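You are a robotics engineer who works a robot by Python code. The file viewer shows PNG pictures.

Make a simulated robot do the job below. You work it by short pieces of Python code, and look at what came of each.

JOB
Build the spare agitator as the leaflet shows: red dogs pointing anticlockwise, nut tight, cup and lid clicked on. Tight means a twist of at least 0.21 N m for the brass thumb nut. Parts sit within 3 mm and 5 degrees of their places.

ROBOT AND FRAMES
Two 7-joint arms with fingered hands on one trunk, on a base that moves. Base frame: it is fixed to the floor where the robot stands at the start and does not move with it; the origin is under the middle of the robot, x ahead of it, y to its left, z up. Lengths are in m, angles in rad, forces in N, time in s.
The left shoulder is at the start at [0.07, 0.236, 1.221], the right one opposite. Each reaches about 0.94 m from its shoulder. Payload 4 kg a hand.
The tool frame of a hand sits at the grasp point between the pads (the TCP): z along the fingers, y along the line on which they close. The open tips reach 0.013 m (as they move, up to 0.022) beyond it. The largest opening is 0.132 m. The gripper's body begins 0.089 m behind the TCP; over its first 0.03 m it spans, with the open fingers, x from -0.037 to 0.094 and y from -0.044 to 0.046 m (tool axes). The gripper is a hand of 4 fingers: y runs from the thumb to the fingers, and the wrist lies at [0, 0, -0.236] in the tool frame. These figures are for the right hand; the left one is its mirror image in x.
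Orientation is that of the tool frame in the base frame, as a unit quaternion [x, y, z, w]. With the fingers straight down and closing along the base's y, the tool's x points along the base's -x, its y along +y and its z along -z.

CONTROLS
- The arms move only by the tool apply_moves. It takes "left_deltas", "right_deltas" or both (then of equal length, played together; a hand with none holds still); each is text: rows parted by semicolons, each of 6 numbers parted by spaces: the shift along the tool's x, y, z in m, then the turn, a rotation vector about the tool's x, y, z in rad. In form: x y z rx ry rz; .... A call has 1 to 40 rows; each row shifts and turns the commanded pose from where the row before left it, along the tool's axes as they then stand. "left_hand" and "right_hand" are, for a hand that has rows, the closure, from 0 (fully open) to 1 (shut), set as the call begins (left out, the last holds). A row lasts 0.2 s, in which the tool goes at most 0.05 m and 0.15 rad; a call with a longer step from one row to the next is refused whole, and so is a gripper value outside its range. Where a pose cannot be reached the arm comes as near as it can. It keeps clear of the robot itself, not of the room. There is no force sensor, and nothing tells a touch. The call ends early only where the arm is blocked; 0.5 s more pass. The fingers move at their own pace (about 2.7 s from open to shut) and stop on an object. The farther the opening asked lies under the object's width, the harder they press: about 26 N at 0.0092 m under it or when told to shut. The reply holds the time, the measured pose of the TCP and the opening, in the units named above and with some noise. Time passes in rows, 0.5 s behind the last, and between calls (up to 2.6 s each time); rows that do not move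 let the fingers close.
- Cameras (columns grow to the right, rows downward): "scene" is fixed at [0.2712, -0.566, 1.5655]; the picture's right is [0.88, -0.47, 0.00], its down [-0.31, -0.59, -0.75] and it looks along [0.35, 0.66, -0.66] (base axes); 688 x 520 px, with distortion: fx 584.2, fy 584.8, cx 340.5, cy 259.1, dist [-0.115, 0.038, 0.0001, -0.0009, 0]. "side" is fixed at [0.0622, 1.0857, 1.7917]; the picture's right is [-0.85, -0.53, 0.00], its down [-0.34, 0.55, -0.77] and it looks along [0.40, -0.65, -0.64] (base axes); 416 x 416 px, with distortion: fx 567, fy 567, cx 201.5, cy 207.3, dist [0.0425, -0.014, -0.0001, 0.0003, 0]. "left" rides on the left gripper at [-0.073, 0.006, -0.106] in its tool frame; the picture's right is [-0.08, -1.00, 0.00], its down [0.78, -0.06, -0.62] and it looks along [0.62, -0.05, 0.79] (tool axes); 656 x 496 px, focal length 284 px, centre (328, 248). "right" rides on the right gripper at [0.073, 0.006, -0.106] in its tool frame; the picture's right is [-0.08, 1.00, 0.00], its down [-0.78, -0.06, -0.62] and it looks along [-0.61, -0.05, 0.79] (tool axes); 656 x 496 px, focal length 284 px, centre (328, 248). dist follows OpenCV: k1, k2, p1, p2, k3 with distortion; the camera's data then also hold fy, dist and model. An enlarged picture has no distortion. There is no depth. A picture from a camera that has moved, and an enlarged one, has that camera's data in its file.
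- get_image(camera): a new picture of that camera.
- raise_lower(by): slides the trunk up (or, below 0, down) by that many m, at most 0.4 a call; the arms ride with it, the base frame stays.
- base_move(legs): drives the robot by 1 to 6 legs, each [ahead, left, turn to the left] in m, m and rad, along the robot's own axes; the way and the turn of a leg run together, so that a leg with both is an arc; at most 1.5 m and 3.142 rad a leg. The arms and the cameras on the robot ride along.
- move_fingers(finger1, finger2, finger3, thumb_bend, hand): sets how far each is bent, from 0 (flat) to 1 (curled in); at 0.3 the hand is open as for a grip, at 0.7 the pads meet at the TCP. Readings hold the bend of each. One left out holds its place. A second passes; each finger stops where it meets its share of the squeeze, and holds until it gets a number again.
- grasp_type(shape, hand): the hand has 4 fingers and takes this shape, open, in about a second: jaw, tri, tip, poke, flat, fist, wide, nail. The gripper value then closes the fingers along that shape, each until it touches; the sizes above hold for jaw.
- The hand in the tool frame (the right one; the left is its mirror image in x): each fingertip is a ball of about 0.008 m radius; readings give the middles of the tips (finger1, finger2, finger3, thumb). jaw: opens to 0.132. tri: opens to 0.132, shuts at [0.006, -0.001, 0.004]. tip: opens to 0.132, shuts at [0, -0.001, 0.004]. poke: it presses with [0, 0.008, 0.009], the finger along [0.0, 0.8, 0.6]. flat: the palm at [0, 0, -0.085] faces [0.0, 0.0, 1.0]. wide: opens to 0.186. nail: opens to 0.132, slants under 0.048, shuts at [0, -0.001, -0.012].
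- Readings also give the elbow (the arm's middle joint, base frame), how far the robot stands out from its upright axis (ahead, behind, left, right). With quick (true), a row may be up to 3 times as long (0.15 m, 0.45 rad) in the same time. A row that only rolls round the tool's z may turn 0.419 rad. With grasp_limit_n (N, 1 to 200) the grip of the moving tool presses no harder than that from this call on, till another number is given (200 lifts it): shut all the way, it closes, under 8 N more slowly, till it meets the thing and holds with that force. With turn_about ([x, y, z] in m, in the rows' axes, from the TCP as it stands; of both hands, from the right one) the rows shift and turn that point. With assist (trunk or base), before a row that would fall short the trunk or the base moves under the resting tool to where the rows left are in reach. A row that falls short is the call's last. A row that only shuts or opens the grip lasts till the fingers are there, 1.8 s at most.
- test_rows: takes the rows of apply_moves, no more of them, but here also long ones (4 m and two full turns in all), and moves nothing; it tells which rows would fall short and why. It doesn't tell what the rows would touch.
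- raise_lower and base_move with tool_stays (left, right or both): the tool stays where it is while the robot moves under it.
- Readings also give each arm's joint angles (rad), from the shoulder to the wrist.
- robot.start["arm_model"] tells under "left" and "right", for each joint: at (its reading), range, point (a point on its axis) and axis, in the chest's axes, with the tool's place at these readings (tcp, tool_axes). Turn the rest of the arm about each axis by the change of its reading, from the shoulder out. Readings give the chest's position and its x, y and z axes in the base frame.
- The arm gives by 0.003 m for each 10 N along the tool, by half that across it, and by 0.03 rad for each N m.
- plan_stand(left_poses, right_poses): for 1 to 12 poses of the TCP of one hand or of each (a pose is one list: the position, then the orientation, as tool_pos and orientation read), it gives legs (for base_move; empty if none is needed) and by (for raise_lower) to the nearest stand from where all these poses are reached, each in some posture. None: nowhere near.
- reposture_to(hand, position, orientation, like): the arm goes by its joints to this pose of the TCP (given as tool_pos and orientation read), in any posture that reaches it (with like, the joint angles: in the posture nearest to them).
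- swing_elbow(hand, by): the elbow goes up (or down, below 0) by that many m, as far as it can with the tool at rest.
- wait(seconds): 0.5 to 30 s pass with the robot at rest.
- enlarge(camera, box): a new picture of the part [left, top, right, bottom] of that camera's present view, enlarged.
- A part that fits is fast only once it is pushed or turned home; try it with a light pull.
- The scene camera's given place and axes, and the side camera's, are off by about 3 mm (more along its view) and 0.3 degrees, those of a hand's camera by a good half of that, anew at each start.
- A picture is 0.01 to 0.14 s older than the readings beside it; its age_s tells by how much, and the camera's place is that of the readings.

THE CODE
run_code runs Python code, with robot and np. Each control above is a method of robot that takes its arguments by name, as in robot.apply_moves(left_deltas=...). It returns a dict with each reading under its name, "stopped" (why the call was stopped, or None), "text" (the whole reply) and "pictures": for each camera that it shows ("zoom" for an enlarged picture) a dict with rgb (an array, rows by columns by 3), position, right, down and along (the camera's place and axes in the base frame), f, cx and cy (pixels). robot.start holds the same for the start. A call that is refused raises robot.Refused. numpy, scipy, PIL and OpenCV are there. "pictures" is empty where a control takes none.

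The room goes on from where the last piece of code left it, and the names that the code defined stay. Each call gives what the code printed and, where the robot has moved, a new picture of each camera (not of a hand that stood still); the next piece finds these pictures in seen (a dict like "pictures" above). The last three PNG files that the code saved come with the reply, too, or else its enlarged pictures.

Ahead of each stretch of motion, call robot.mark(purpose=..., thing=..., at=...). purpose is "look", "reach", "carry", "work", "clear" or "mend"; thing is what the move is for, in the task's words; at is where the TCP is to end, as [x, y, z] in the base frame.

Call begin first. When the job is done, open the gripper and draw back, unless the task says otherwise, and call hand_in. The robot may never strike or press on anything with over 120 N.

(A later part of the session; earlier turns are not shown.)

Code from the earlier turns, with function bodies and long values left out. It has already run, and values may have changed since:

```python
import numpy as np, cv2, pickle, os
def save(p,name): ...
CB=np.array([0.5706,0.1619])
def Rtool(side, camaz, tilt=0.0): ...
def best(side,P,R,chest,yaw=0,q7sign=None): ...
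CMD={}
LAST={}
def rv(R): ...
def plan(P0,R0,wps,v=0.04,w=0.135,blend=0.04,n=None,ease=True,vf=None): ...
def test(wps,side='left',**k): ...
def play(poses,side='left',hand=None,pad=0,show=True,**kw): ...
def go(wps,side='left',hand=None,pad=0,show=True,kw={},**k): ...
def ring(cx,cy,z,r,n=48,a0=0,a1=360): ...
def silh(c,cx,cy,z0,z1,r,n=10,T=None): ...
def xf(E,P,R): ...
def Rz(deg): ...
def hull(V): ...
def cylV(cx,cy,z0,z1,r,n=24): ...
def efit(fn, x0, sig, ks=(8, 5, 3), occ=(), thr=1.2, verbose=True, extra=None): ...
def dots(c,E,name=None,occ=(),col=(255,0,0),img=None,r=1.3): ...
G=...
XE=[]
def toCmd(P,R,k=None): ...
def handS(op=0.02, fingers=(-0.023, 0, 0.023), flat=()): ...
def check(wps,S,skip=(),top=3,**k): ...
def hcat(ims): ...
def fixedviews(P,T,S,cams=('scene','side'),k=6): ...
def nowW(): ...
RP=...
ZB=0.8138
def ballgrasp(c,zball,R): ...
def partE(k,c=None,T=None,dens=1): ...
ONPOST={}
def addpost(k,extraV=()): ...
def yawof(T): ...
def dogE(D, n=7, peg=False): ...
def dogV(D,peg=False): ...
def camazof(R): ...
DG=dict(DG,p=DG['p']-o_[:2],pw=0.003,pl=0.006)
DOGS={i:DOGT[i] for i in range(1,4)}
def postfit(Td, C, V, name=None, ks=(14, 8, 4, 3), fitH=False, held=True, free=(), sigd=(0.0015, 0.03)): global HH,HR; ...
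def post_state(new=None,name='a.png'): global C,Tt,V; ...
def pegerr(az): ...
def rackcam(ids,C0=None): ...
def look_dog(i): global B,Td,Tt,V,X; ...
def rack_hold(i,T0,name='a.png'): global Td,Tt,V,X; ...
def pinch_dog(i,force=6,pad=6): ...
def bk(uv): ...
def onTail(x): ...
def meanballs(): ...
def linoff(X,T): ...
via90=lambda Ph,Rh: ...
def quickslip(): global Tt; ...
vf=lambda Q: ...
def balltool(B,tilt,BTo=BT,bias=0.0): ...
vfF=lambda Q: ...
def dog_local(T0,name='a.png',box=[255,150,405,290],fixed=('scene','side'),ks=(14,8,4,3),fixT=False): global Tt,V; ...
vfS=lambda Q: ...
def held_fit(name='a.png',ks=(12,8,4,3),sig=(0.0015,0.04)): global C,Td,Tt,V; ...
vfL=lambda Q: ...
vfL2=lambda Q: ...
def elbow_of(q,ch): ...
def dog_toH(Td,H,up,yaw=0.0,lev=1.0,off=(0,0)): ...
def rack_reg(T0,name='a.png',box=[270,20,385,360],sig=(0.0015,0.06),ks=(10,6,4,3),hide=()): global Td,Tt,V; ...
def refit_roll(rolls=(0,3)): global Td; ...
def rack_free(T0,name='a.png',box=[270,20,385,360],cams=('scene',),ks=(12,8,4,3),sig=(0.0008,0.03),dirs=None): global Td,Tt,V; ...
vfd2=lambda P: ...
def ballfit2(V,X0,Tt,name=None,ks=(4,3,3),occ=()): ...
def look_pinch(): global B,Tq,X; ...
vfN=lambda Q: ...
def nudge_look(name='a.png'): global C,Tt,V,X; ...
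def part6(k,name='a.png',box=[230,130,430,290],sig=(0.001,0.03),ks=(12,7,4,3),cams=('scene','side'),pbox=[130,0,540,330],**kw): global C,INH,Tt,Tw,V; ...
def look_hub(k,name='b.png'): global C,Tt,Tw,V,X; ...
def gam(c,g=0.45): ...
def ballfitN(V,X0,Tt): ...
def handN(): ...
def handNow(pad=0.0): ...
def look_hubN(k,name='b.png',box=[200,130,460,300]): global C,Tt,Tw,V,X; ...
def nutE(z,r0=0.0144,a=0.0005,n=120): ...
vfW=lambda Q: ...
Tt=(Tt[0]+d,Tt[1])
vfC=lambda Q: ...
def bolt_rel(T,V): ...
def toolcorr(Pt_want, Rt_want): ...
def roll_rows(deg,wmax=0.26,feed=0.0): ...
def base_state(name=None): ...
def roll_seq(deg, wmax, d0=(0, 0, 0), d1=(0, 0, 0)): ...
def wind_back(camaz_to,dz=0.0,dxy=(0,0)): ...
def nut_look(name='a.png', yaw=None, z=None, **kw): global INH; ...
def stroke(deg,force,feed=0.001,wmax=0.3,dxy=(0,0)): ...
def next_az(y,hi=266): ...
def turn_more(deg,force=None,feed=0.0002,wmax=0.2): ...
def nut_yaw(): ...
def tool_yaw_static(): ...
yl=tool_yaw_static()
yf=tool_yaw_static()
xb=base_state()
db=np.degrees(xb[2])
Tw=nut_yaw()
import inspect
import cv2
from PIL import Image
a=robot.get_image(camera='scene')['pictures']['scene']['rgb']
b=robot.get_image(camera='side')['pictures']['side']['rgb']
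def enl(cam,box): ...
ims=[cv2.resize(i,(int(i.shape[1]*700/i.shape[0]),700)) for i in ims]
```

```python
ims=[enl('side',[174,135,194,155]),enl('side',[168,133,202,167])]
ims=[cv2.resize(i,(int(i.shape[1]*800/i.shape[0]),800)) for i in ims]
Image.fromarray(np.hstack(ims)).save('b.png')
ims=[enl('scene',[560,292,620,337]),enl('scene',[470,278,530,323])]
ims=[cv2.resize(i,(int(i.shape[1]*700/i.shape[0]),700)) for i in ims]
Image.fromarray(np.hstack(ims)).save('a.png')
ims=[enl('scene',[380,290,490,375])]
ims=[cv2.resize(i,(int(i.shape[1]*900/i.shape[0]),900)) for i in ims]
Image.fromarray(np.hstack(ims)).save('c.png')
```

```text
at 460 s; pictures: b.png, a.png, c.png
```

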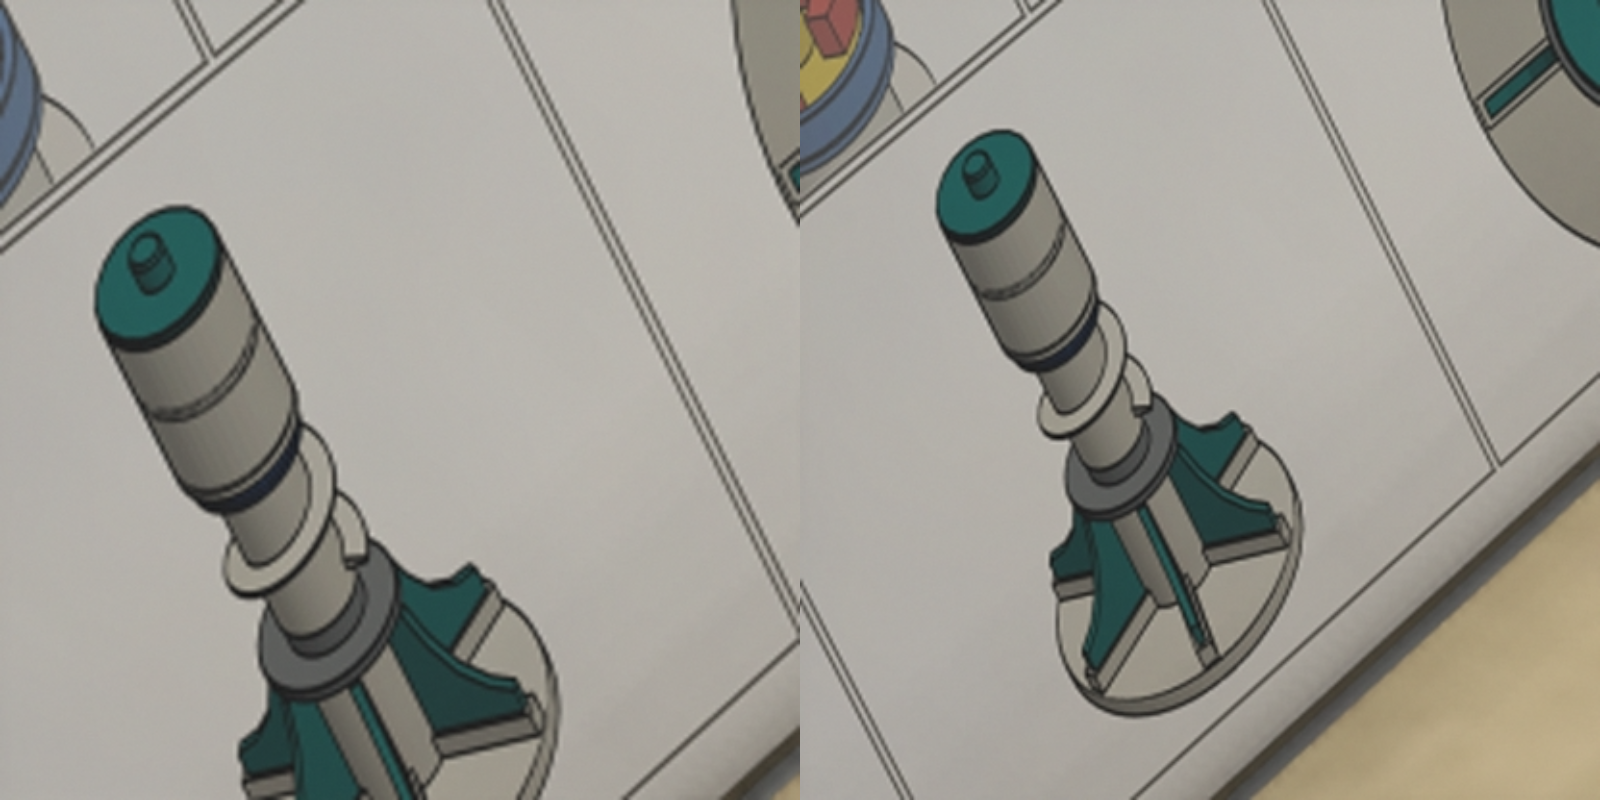

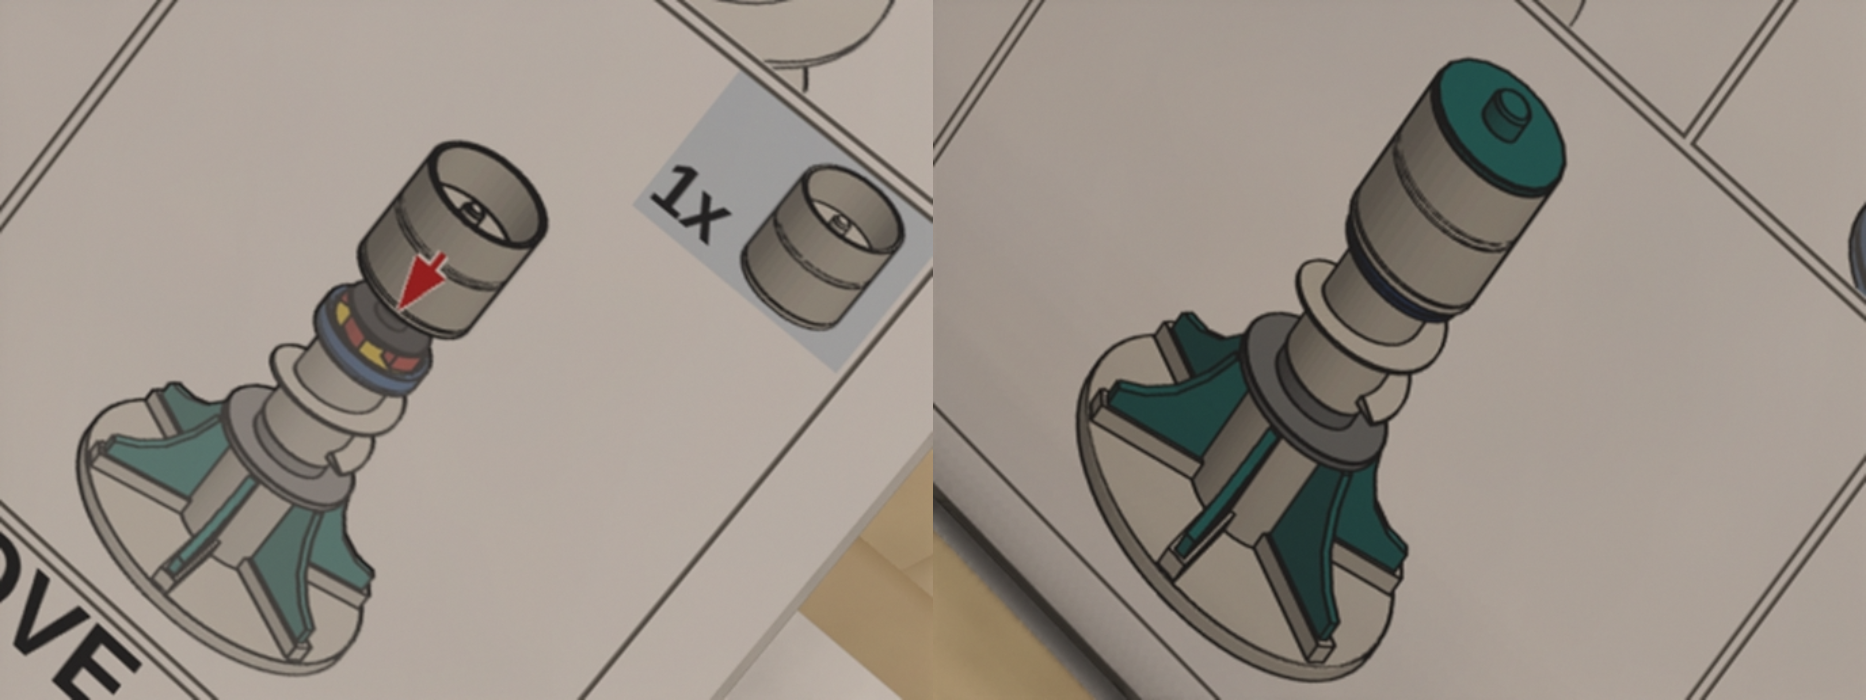

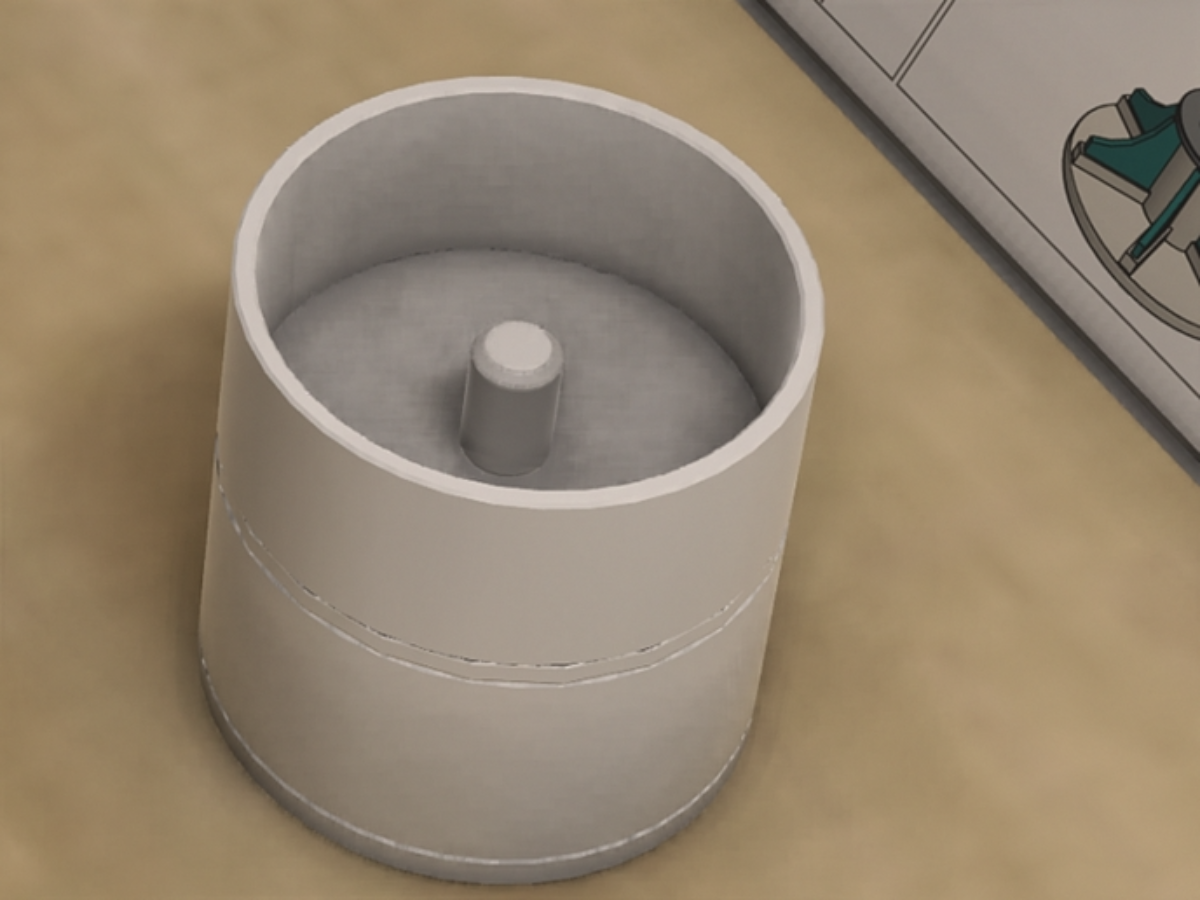

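```python
print(LAST['chest position'],LAST['left_joint angles'],LAST['trunk travel left (down, up)'])
ch=np.array(LAST['chest position'])
print(best('left',np.r_[CB,1.066],Rtool('left',43,0),ch))
for dz in [0,0.02,0.04,0.06]:
    print('chest +',dz)
    for nm,P in [('cup',[0.6792,-0.0809,0.89]),('post1.17',[*CB,1.17]),('post1.10',[*CB,1.10]),('green',[0.5275,-0.1888,0.84]),('lid',[0.6964,0.3842,0.835])]:
        out=[]
        for az in [0,43,90,135,180]:
            b=best('left',np.array(P),Rtool('left',az,0),ch+[0,0,dz])
            out.append(None if b is None else (round(float(b[0]),2) if isinstance(b,tuple) else b))
        print('  ',nm,out)
```

```text
[0.1121, -0.0508, 1.4273] [1.845, 0.73, -2.094, 2.026, -1.175, 0.037, -1.14] [-0.907, 0.033]
(array([ 1.8347,  0.7287, -2.0838,  2.0132, -1.1863,  0.0378, -1.15  ]), np.float64(0.27973241394570536))
chest + 0
Traceback (most recent call last):
  File "code272", line 10, in <module>
    out.append(None if b is None else (round(float(b[0]),2) if isinstance(b,tuple) else b))
                                             ~~~~~^^^^^^
TypeError: only length-1 arrays can be converted to Python scalars
at 460 s; pictures: none, as the robot has not moved
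```

```python
for dz in [0,0.02,0.033]:
    print('chest +',dz)
    for nm,P in [('cup',[0.6792,-0.0809,0.89]),('post1.17',[*CB,1.17]),('post1.14',[*CB,1.14]),('post1.10',[*CB,1.10]),('green',[0.5275,-0.1888,0.84]),('lid',[0.6964,0.3842,0.835])]:
        out=[]
        for az in [0,43,90,135,180]:
            b=best('left',np.array(P),Rtool('left',az,0),ch+[0,0,dz])
            out.append(None if (b is None or b[0] is None) else round(float(b[1]),2))
        print('  ',nm,out)
```

```text
chest + 0
   cup [0.26, 0.26, 0.27, 0.26, 0.26]
   post1.17 [0.24, 0.23, 0.29, 0.22, 0.28]
   post1.14 [0.28, 0.27, 0.27, 0.25, 0.31]
   post1.10 [0.34, 0.34, 0.28, 0.34, 0.3]
   green [0.17, 0.17, 0.17, 0.17, 0.17]
   lid [0.67, 0.59, 0.55, 0.68, 0.67]
chest + 0.02
   cup [0.24, 0.26, 0.26, 0.26, 0.26]
   post1.17 [0.26, 0.26, 0.28, 0.23, 0.3]
   post1.14 [0.32, 0.32, 0.24, 0.29, 0.34]
   post1.10 [0.29, 0.29, 0.35, 0.32, 0.26]
   green [0.17, 0.17, 0.17, 0.17, 0.17]
   lid [0.7, 0.65, 0.54, 0.7, 0.7]
chest + 0.033
   cup [0.23, 0.25, 0.25, 0.25, 0.25]
   post1.17 [0.28, 0.28, 0.26, 0.25, 0.32]
   post1.14 [0.35, 0.35, 0.26, 0.33, 0.31]
   post1.10 [0.28, 0.28, 0.34, 0.28, 0.31]
   green [0.17, 0.17, 0.17, 0.17, 0.17]
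   lid [0.68, 0.67, 0.54, 0.68, 0.68]
at 460 s; pictures: none, as the robot has not moved
```

```python
addpost('nut')
Pn,Rn=nowW(); print(Pn,camazof(Rn))
R=Rtool('left',43,0); cc=np.array(RP['cup']['c'])
zb=ZB+0.088-0.015
Pg=ballgrasp(cc,zb,R); print(Pg)
wps=[toCmd(np.r_[Pn[:2],1.115],R)+(0.02,), toCmd(np.r_[cc,1.02]+[-0.02,0.04,0.05],R)+(0.05,), toCmd(np.r_[cc,0.98],R)+(0.03,), toCmd(Pg+[0,0,0.035],R)]
print(test(wps,vf=0.02)['text'][:300] if False else '')
import types
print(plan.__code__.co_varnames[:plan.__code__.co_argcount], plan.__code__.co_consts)
r=test(wps); print(r['text'][:300])
print(check(wps,handS(0.11,fingers=(0,),flat=(-0.023,0.023)),top=5))
ps=plan(*CMD['left'],wps); print(len(ps)); print(np.array([p[0] for p in ps]).round(3))
```

```text
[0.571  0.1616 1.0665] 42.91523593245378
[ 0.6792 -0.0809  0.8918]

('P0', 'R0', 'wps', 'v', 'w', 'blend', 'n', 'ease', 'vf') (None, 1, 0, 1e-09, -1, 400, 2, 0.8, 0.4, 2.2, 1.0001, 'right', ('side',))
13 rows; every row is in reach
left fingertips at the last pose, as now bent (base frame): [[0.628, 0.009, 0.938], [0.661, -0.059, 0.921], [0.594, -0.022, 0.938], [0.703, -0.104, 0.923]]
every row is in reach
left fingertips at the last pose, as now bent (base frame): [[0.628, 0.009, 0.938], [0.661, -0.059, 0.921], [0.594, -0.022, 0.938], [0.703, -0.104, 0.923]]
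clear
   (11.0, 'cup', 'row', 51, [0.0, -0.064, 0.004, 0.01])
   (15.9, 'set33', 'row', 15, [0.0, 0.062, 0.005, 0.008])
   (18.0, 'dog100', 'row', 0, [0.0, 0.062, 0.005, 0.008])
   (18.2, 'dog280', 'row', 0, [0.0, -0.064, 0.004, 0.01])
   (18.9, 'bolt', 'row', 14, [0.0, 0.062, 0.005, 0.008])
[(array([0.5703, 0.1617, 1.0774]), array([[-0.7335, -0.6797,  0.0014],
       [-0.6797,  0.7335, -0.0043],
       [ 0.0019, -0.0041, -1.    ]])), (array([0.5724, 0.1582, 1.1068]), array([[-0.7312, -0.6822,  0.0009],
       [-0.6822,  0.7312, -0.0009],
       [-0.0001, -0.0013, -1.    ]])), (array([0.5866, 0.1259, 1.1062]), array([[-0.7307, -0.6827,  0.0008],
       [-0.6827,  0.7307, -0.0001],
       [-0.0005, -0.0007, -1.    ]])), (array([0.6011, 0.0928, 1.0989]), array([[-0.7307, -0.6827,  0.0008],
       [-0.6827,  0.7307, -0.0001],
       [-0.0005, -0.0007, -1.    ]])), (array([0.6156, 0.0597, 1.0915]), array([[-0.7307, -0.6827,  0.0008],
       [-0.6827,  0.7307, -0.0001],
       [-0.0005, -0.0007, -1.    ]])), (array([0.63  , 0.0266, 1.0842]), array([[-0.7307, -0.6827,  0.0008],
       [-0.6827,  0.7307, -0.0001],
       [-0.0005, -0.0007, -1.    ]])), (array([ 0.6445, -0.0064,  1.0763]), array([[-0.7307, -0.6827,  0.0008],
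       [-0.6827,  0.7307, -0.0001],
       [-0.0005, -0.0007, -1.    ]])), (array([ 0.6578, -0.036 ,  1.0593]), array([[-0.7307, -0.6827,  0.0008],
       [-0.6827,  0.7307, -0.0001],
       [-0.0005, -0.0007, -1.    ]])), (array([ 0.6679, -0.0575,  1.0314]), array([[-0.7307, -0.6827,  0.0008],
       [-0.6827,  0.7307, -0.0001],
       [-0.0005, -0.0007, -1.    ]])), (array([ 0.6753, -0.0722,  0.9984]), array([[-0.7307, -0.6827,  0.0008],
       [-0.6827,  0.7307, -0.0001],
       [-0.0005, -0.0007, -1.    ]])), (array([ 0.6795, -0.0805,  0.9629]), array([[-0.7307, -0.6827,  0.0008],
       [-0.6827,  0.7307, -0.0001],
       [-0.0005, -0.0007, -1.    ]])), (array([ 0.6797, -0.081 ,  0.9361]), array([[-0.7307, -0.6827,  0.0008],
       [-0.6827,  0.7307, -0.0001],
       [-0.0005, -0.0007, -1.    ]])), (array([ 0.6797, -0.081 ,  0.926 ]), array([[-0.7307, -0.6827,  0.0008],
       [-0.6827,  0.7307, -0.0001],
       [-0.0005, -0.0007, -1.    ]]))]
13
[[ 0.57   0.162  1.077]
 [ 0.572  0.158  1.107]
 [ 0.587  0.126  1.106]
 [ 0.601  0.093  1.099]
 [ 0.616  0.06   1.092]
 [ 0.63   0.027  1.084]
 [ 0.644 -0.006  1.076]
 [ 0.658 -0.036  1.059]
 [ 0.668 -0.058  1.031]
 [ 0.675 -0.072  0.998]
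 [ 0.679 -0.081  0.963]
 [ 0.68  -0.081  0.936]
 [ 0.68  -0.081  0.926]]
at 460 s; pictures: scene, side
```

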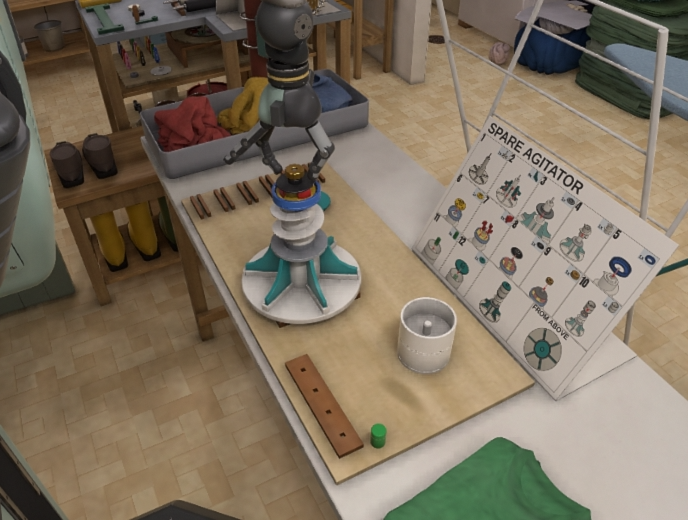

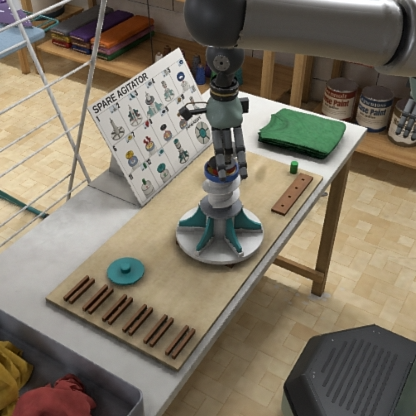

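```python
wps=[toCmd(np.r_[Pn[:2],1.115],R)+(0.02,), toCmd(np.r_[cc,1.02]+[-0.02,0.04,0.05],R)+(0.05,), toCmd(np.r_[cc,0.97],R)+(0.03,), toCmd(Pg,R)]
print(check(wps,handS(0.11,fingers=(0,),flat=(-0.023,0.023)),top=3,vf=0.02))
r=test(wps,vf=0.02); assert 'every row is in reach' in r['text']
robot.mark(purpose='reach',thing='cup',at=[float(v) for v in Pg])
r=go(wps,hand=1-0.11/0.132,vf=0.02,pad=1)
look_hub('cup')
```

```text
Traceback (most recent call last):
  File "code275", line 2, in <module>
    print(check(wps,handS(0.11,fingers=(0,),flat=(-0.023,0.023)),top=3,vf=0.02))
          ~~~~~^^^^^^^^^^^^^^^^^^^^^^^^^^^^^^^^^^^^^^^^^^^^^^^^^^^^^^^^^^^^^^^^
TypeError: 'float' object is not callable
at 460 s; pictures: none, as the robot has not moved
```

```python
vf=lambda P: 0.04 if P[2]>0.95 else 0.022
ps=plan(*CMD['left'],wps,vf=vf); print(np.array([p[0] for p in ps]).round(3))
check(wps,handS(0.11,fingers=(0,),flat=(-0.023,0.023)),top=3,vf=vf)
r=test(wps,vf=vf); assert 'every row is in reach' in r['text']
robot.mark(purpose='reach',thing='cup',at=[float(v) for v in Pg])
r=go(wps,hand=1-0.11/0.132,vf=vf,pad=1)
look_hub('cup')
```

```text
[[ 0.57   0.162  1.078]
 [ 0.573  0.158  1.107]
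 [ 0.587  0.125  1.106]
 [ 0.602  0.091  1.099]
 [ 0.616  0.058  1.091]
 [ 0.631  0.024  1.084]
 [ 0.646 -0.009  1.075]
 [ 0.659 -0.038  1.057]
 [ 0.668 -0.058  1.027]
 [ 0.675 -0.072  0.993]
 [ 0.679 -0.08   0.957]
 [ 0.68  -0.081  0.932]
 [ 0.68  -0.081  0.912]
 [ 0.68  -0.081  0.897]
 [ 0.68  -0.081  0.891]]
clear
   (5.6, 'cup', 'row', 55, [0.0, 0.06, -0.026, 0.01])
   (15.8, 'set33', 'row', 15, [0.0, 0.062, 0.005, 0.008])
   (18.0, 'dog100', 'row', 0, [0.0, 0.062, 0.005, 0.008])
15 rows; every row is in reach
left fingertips at the last pose, as now bent (base frame): [[0.628, 0.009, 0.903], [0.661, -0.059, 0.886], [0.594, -0.022, 0.903], [0.703, -0.103, 0.888]]
t 463.6 stopped None pos [ 0.6816 -0.0812  0.8906] err mm [ 1.9 -0.2 -0.4] mrad [6. 3. 7.] grip 0.1095 q [ 1.39 -0.18 -2.2   0.85 -0.99  0.23 -1.23] chest [0.1131, -0.0535, 1.4295]
edge fit: [(319, 0.42)]
pnp corr [-0.5166  1.3238  0.0438] [ 1.034  -1.3256  0.899 ] sd [0.09 0.1  0.09 0.81 0.62 0.69]
tool in W [ 0.6804 -0.0797  0.8914] off cmd mm [ 1.2  1.2 -0.4] mrad [5.  0.8 5.5]
edge fit: [(190, 0.33), (44, 0.27)]
edge fit: [(305, 0.74)]
edge fit: [(17, 0.85), (34, 0.43), (3, 0.43)]
balls [[ 0.6367 -0.033   0.8878]
 [ 0.7244 -0.126   0.8892]] tool frame [[ -0.3  63.7   3.6]
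 [ -0.3 -64.1   1.7]]
part [ 0.679  -0.0809  0.8137] balls rel part (x,y,up) [[ -2.   63.9  74. ]
 [ -2.  -64.   75.4]] by tool [[ -1.9  64.4  74. ]
 [ -1.8 -63.6  75.1]]
at 464 s; pictures: scene, left, side, b.png
```

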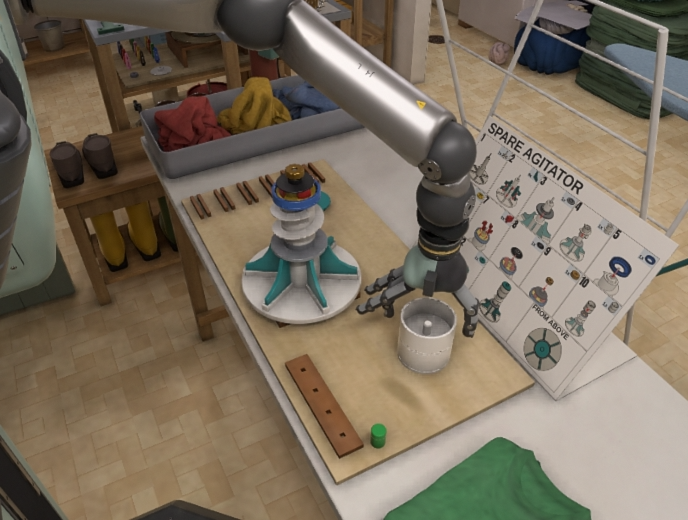

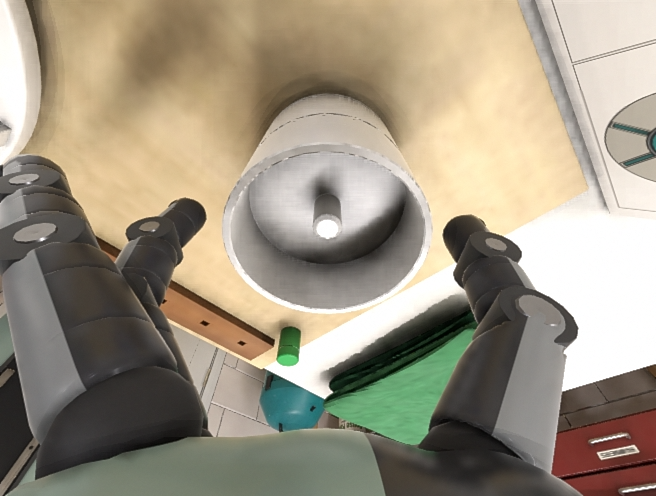

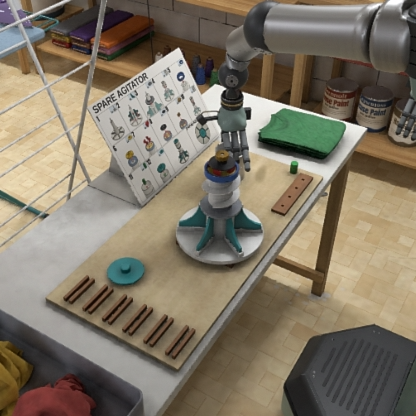

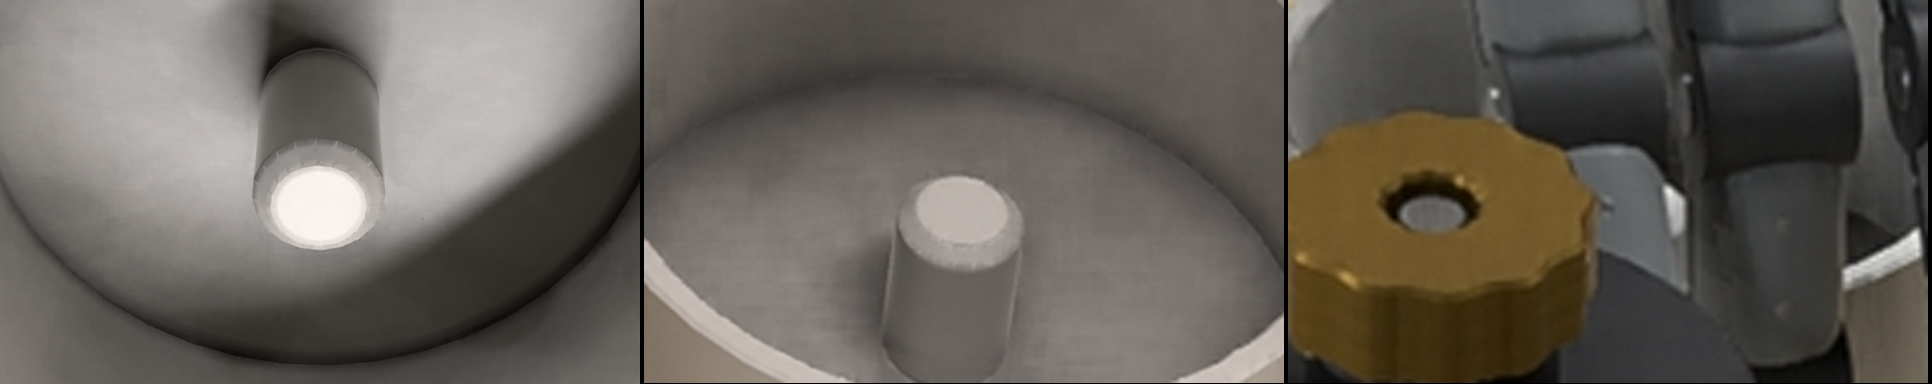

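```python
P=np.r_[CB,1.04]
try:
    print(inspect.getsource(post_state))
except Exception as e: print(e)
a=enl('scene',[268,158,328,218]); b=enl('side',[198,143,246,191])
print(a.shape,b.shape)
Image.fromarray(np.hstack([cv2.resize(a,(int(a.shape[1]*740/a.shape[0]),740),interpolation=cv2.INTER_CUBIC),cv2.resize(b,(740,740),interpolation=cv2.INTER_CUBIC)])).save('a.png')
```

```text
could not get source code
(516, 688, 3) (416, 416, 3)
at 464 s; pictures: a.png
```

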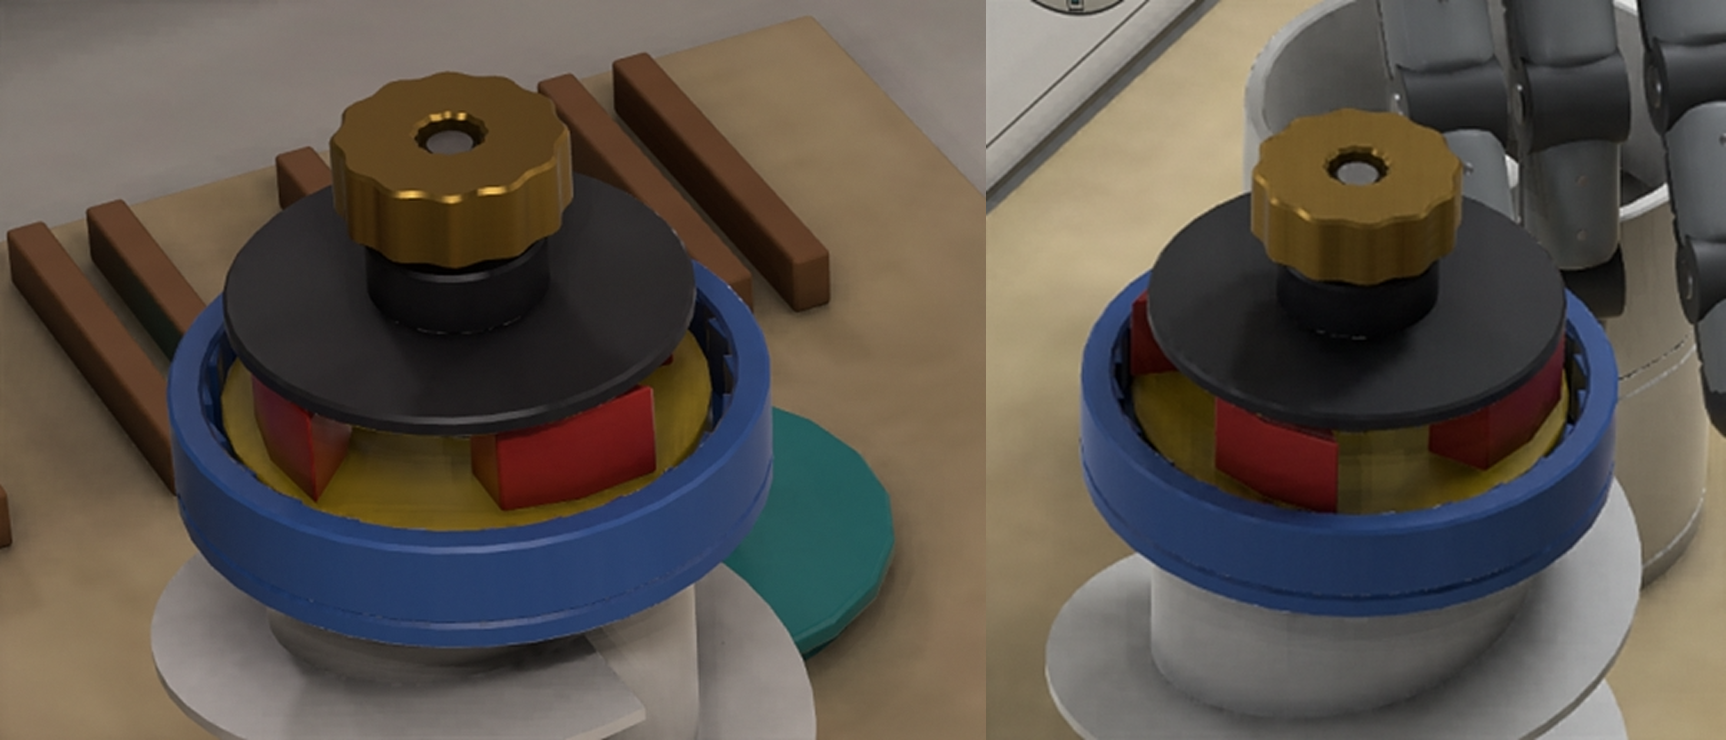

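```python
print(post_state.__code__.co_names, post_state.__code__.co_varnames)
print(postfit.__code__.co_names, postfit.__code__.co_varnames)
print(DOGS.keys()); 
for i,t in DOGS.items(): print(i,(t[0]-np.r_[CB,0]).round(4),np.degrees(rv(t[1])).round(1))
for k,t in ONPOST.items(): print(k,(t[0]-np.r_[CB,0]).round(4),np.degrees(rv(t[1])).round(1))
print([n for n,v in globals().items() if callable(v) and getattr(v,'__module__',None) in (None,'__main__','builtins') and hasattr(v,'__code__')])
```

```text
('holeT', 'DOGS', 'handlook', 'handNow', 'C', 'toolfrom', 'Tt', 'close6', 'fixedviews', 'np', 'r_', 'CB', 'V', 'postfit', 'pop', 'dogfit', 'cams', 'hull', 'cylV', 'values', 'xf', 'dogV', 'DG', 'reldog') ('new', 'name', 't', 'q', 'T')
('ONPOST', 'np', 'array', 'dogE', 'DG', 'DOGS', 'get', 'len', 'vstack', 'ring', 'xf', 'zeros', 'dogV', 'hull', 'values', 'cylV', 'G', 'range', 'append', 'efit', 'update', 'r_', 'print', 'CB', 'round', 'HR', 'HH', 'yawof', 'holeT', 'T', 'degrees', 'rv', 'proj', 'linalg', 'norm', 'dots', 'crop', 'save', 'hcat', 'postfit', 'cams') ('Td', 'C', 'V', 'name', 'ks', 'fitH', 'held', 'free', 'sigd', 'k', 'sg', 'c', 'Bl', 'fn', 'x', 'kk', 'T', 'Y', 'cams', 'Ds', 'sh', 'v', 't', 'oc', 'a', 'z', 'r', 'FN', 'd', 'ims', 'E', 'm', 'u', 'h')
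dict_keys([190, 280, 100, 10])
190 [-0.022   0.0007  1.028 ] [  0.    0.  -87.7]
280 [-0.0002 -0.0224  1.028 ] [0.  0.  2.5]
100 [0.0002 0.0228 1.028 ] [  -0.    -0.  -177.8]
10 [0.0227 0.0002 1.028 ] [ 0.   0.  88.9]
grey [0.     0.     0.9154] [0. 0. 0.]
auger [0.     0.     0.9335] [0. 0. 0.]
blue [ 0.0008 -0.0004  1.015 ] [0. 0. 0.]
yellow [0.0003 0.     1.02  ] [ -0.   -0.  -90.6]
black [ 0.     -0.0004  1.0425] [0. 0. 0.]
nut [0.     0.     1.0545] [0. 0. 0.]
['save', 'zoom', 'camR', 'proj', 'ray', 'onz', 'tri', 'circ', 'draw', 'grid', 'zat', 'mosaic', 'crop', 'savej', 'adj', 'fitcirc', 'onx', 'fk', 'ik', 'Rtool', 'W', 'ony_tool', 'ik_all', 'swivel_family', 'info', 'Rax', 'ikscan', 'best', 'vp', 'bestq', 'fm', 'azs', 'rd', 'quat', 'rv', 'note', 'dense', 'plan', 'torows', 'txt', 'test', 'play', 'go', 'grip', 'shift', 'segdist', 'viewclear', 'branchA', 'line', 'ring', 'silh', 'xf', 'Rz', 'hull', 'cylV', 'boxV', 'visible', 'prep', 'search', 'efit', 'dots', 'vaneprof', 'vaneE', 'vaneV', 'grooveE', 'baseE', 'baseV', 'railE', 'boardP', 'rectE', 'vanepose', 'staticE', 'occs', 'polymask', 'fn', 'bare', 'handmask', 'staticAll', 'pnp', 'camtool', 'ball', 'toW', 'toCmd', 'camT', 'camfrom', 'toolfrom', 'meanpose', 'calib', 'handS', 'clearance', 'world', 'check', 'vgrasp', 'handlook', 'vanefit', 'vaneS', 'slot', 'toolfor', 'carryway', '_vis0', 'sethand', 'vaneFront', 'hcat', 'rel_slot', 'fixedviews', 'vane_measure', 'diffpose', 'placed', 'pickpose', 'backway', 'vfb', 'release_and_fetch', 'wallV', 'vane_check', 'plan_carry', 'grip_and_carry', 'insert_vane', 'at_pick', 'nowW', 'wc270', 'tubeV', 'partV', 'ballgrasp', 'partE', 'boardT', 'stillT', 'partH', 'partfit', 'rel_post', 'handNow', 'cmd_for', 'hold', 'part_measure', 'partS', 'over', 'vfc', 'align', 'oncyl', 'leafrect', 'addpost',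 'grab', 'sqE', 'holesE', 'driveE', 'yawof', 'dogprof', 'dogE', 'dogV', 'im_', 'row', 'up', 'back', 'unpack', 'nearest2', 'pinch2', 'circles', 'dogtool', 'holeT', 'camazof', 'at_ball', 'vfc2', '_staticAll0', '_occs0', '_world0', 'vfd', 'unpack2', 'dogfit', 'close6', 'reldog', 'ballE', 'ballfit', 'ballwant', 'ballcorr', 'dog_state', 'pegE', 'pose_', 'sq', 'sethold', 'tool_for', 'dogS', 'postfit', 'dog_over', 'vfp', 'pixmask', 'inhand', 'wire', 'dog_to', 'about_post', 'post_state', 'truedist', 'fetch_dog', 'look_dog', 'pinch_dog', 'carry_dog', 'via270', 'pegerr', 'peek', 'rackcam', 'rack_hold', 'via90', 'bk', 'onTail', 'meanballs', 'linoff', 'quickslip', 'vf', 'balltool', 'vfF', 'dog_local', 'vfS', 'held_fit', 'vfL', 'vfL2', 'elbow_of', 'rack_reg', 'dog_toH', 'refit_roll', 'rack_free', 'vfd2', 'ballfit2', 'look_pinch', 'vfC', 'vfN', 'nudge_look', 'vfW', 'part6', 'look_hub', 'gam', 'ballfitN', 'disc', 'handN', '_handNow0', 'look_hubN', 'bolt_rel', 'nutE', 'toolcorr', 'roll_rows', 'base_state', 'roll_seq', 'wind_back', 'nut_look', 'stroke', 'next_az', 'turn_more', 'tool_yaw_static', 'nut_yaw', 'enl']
at 464 s; pictures: none, as the robot has not moved
```

```python
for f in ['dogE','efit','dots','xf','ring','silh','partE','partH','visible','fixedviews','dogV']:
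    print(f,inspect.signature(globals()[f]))
print(np.array(dogE(DG)).shape)
Vf=fixedviews(np.r_[CB,1.035],Tt,handNow())
print([ (v['rgb'].shape) for v in Vf], Vf[0].keys())
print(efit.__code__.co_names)
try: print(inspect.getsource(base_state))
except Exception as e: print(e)
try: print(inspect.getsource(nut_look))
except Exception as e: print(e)
```

```text
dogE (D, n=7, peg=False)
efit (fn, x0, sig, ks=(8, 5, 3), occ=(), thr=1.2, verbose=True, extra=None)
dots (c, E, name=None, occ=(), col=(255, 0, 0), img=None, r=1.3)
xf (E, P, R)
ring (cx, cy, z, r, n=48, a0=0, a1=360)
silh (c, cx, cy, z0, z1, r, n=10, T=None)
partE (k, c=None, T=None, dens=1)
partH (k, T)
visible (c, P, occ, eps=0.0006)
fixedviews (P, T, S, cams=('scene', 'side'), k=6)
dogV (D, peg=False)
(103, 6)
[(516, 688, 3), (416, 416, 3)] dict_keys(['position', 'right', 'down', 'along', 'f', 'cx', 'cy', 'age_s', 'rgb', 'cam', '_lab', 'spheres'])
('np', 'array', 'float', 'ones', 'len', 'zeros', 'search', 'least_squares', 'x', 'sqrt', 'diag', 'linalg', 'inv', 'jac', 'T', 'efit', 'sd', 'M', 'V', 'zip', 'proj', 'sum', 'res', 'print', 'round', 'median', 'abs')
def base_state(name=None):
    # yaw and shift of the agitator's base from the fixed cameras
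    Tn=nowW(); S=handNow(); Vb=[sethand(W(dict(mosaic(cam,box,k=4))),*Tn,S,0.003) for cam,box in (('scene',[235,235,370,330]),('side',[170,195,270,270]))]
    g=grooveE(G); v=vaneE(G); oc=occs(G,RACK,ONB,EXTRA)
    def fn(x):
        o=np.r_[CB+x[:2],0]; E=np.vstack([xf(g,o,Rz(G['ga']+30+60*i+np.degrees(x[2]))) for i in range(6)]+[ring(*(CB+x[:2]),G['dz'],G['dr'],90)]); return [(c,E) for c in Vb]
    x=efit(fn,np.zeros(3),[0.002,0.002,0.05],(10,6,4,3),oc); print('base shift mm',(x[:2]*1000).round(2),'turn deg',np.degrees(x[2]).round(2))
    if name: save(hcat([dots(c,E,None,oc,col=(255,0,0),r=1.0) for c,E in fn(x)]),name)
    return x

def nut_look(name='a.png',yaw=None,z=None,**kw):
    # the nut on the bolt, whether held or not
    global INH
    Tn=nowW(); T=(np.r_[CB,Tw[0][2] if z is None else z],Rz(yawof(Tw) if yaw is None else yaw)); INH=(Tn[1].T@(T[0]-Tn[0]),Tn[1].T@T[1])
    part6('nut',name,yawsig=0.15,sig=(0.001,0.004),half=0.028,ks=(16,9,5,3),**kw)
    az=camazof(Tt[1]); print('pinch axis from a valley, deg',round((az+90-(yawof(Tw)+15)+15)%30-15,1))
at 464 s; pictures: 3147_zoom.png, 3148_zoom.png
```

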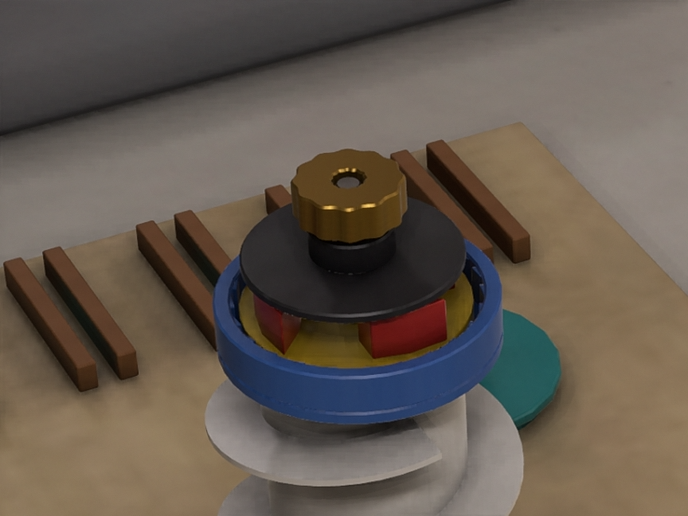

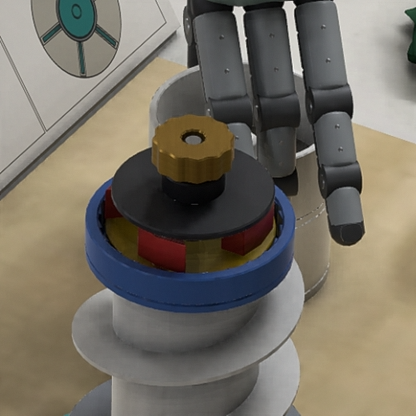

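```python
keys=list(DOGS.keys()); print(RP['black']['cyl'])
Vp=[dict(v) for v in Vf]
for v in Vp: v['spheres']=None if False else v['spheres']
occW=[hull(xf(cylV(0,0,z0,z1,r),*ONPOST['black'])) for z0,z1,r in RP['black']['cyl']]+[hull(cylV(*CB,1.0545,1.0685,0.014))]
def Ts(x):
    D={k:(DOGS[k][0]+np.r_[x[7:9],0],Rz(np.degrees(x[i]))@DOGS[k][1]) for i,k in enumerate(keys)}
    B=(ONPOST['blue'][0]+x[4:7],np.eye(3)); Wb=(ONPOST['black'][0]+np.r_[x[9:11],0],np.eye(3))
    return D,B,Wb
def fnp(x):
    D,B,Wb=Ts(x); out=[]
    for c in Vp:
        Ed=np.vstack([xf(dogE(DG,n=14),*t) for t in D.values()])
        Eb=np.vstack([ring(*B[0][:2],B[0][2]+0.0153,0.0399,90),ring(*B[0][:2],B[0][2]+0.0008,0.0397,90),silh(c,*B[0][:2],B[0][2]+0.002,B[0][2]+0.014,0.0399,12)])
        out.append((c,np.vstack([Ed,Eb,partE('black',c,Wb)])))
    return out
occ=occW+[hull(xf(dogV(DG)[0],*t)) for t in DOGS.values()]+[hull(cylV(*ONPOST['blue'][0][:2],1.015,1.0275,0.0395))]
x=efit(fnp,np.zeros(11),[0.05]*4+[0.001]*7,(10,6,4,3),occ)
D,B,Wb=Ts(x)
print('dog yaw change',np.degrees(x[:4]).round(1),'abs',[round(yawof(t),1) for t in D.values()],'sd',np.degrees(efit.sd[:4]).round(1))
print('blue',(B[0]-np.r_[CB,0]).round(4),'dogs shift',x[7:9].round(4),'washer',(Wb[0]-np.r_[CB,0]).round(4))
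ims=[dots(c,E,None,occ,col=(0,255,0),r=0.8) for c,E in fnp(x)]
ims=[np.array(i) for i in ims]
Image.fromarray(np.hstack([cv2.resize(ims[0][130:430,200:520],None,fx=3,fy=3,interpolation=cv2.INTER_CUBIC),cv2.resize(ims[1][100:325,75:305],None,fx=4,fy=4,interpolation=cv2.INTER_CUBIC)])).save('a.png')
```

```text
[(0, 0.0025, 0.031), (0.0025, 0.012, 0.012)]
edge fit: [(379, 0.56), (427, 0.57)]
dog yaw change [-0.6  1.  -3.5  3.2] abs [np.float64(-88.3), np.float64(3.5), np.float64(178.7), np.float64(92.1)] sd [0.5 1.3 0.8 1. ]
blue [0.0004 0.     1.0154] dogs shift [-0.0001  0.001 ] washer [-0.0002 -0.0002  1.0425]
at 464 s; pictures: a.png
```

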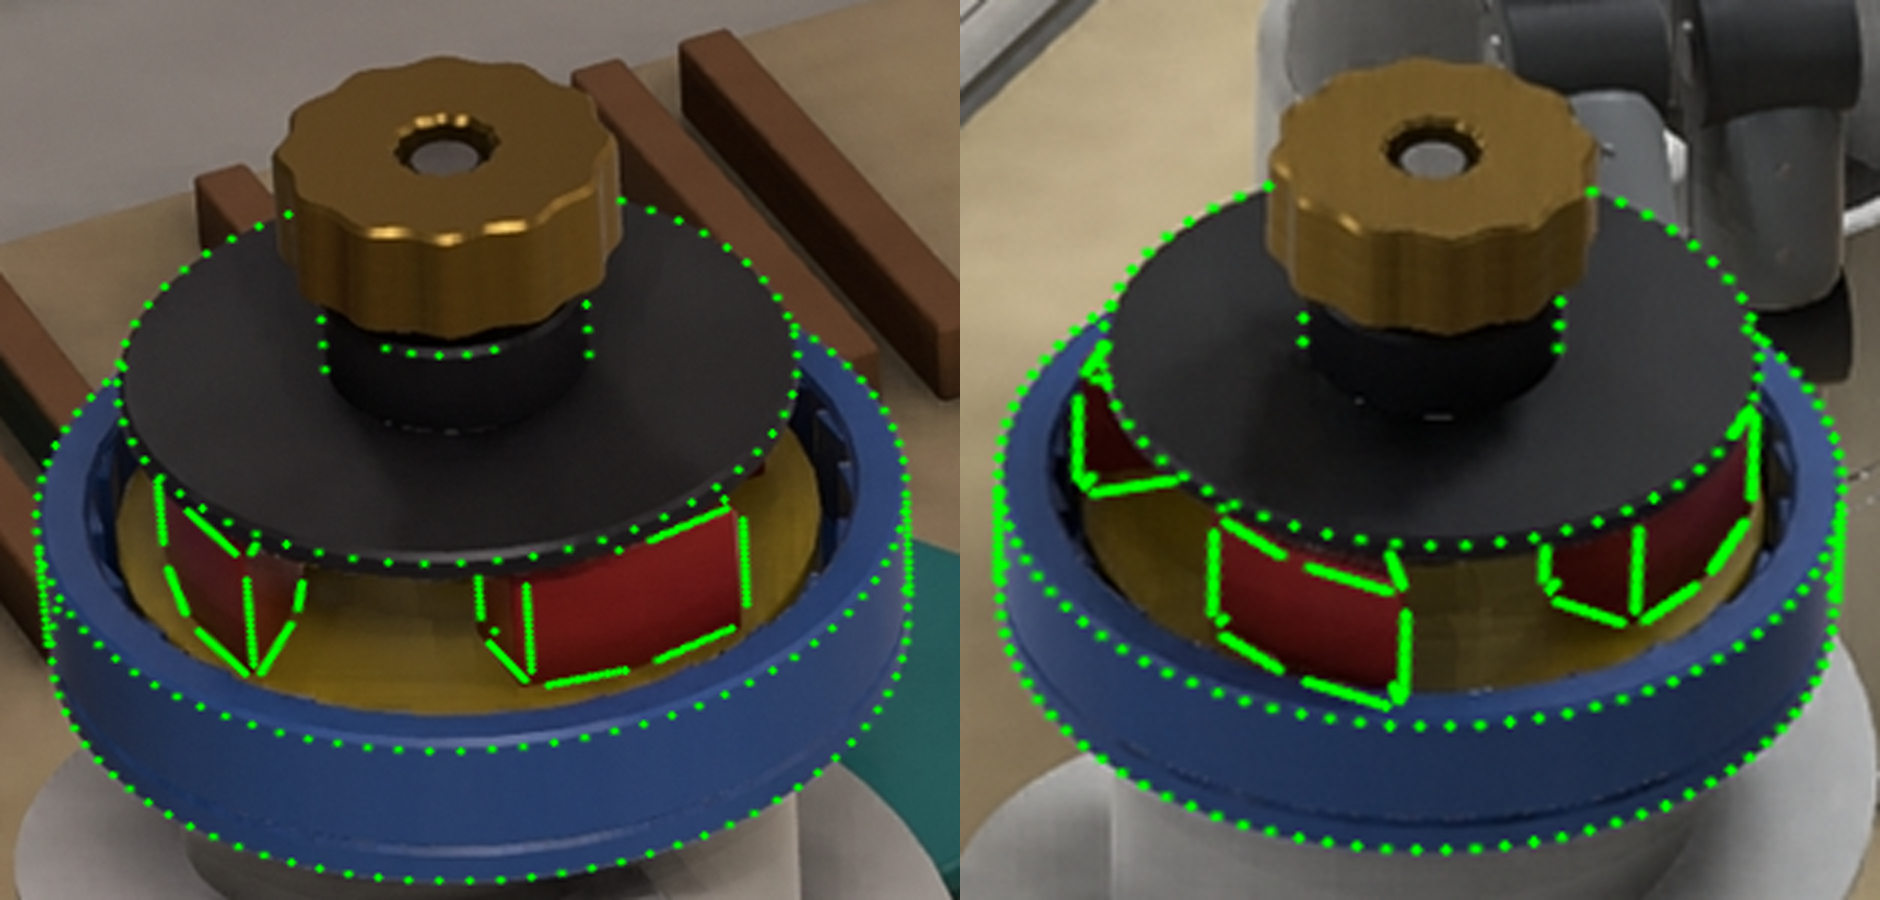

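```python
def Ts2(x):
    Q=Rz(np.degrees(x[4])); o=np.r_[CB,0]
    return {k:(o+Q@(DOGS[k][0]-o)+np.r_[x[5:7],x[7]],Q@Rz(np.degrees(x[i]))@DOGS[k][1]) for i,k in enumerate(keys)}
def fn2(x):
    D=Ts2(x); Ed=np.vstack([xf(dogE(DG,n=20),*t) for t in D.values()]); return [(c,Ed) for c in Vp]
for sg in (0.002,0.03):
    x2=efit(fn2,np.zeros(8),[sg]*4+[0.03,0.001,0.001,0.0005],(8,5,4,3),occ)
    print('own yaw change',np.degrees(x2[:4]).round(1),'sd',np.degrees(efit.sd[:5]).round(1),'common turn',np.degrees(x2[4]).round(2),'shift',(x2[5:]*1000).round(2))
ONPOST['blue']=B
```

```text
edge fit: [(250, 0.36), (299, 0.45)]
own yaw change [ 0. -0. -0.  0.] sd [0.1 0.1 0.1 0.1 0.2] common turn -2.28 shift [-0.16  0.31  0.71]
edge fit: [(251, 0.45), (313, 0.33)]
own yaw change [ 0.6 -1.  -0.5  1.7] sd [0.4 0.8 0.7 0.7 0.2] common turn -2.15 shift [-0.19  0.38  0.71]
at 464 s; pictures: none, as the robot has not moved
```

```python
Q2=Ts2(x2)
for k in keys: DOGS[k]=Q2[k]
look_cup=(Tt,Tw)
Pw=np.r_[Tw[0][:2],Tt[0][2]]; Rw=Rtool('left',camazof(Tt[1]),0)
Pc,Rc=toolcorr(Pw+0.0003*Rw[:,0]*0,Rw); print((Pc-CMD['left'][0])*1000,rv(Rc@CMD['left'][1].T)*1000)
robot.mark(purpose='reach',thing='cup',at=[float(v) for v in Pw])
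r=play([(Pc,Rc)],hand=1.0,pad=5,grasp_limit_n=22)
print(r['left_fingertips'])
```

```text
[-1.1562 -1.276   0.    ] [-4.7437 -0.7356  0.0054]
t 465.2 stopped None pos [ 0.6801 -0.0824  0.8911] err mm [ 1.5 -0.1  0.1] mrad [10.  4.  7.] grip 0.084 q [ 1.39 -0.18 -2.2   0.86 -0.99  0.23 -1.23] chest [0.1133, -0.0538, 1.4295]
[[-0.023, 0.1026, -0.0131], [0.0002, 0.0494, 0.0048], [0.0235, 0.1026, -0.0113], [0.0005, -0.0541, 0.0041]]
at 465 s; pictures: scene, left, side
```

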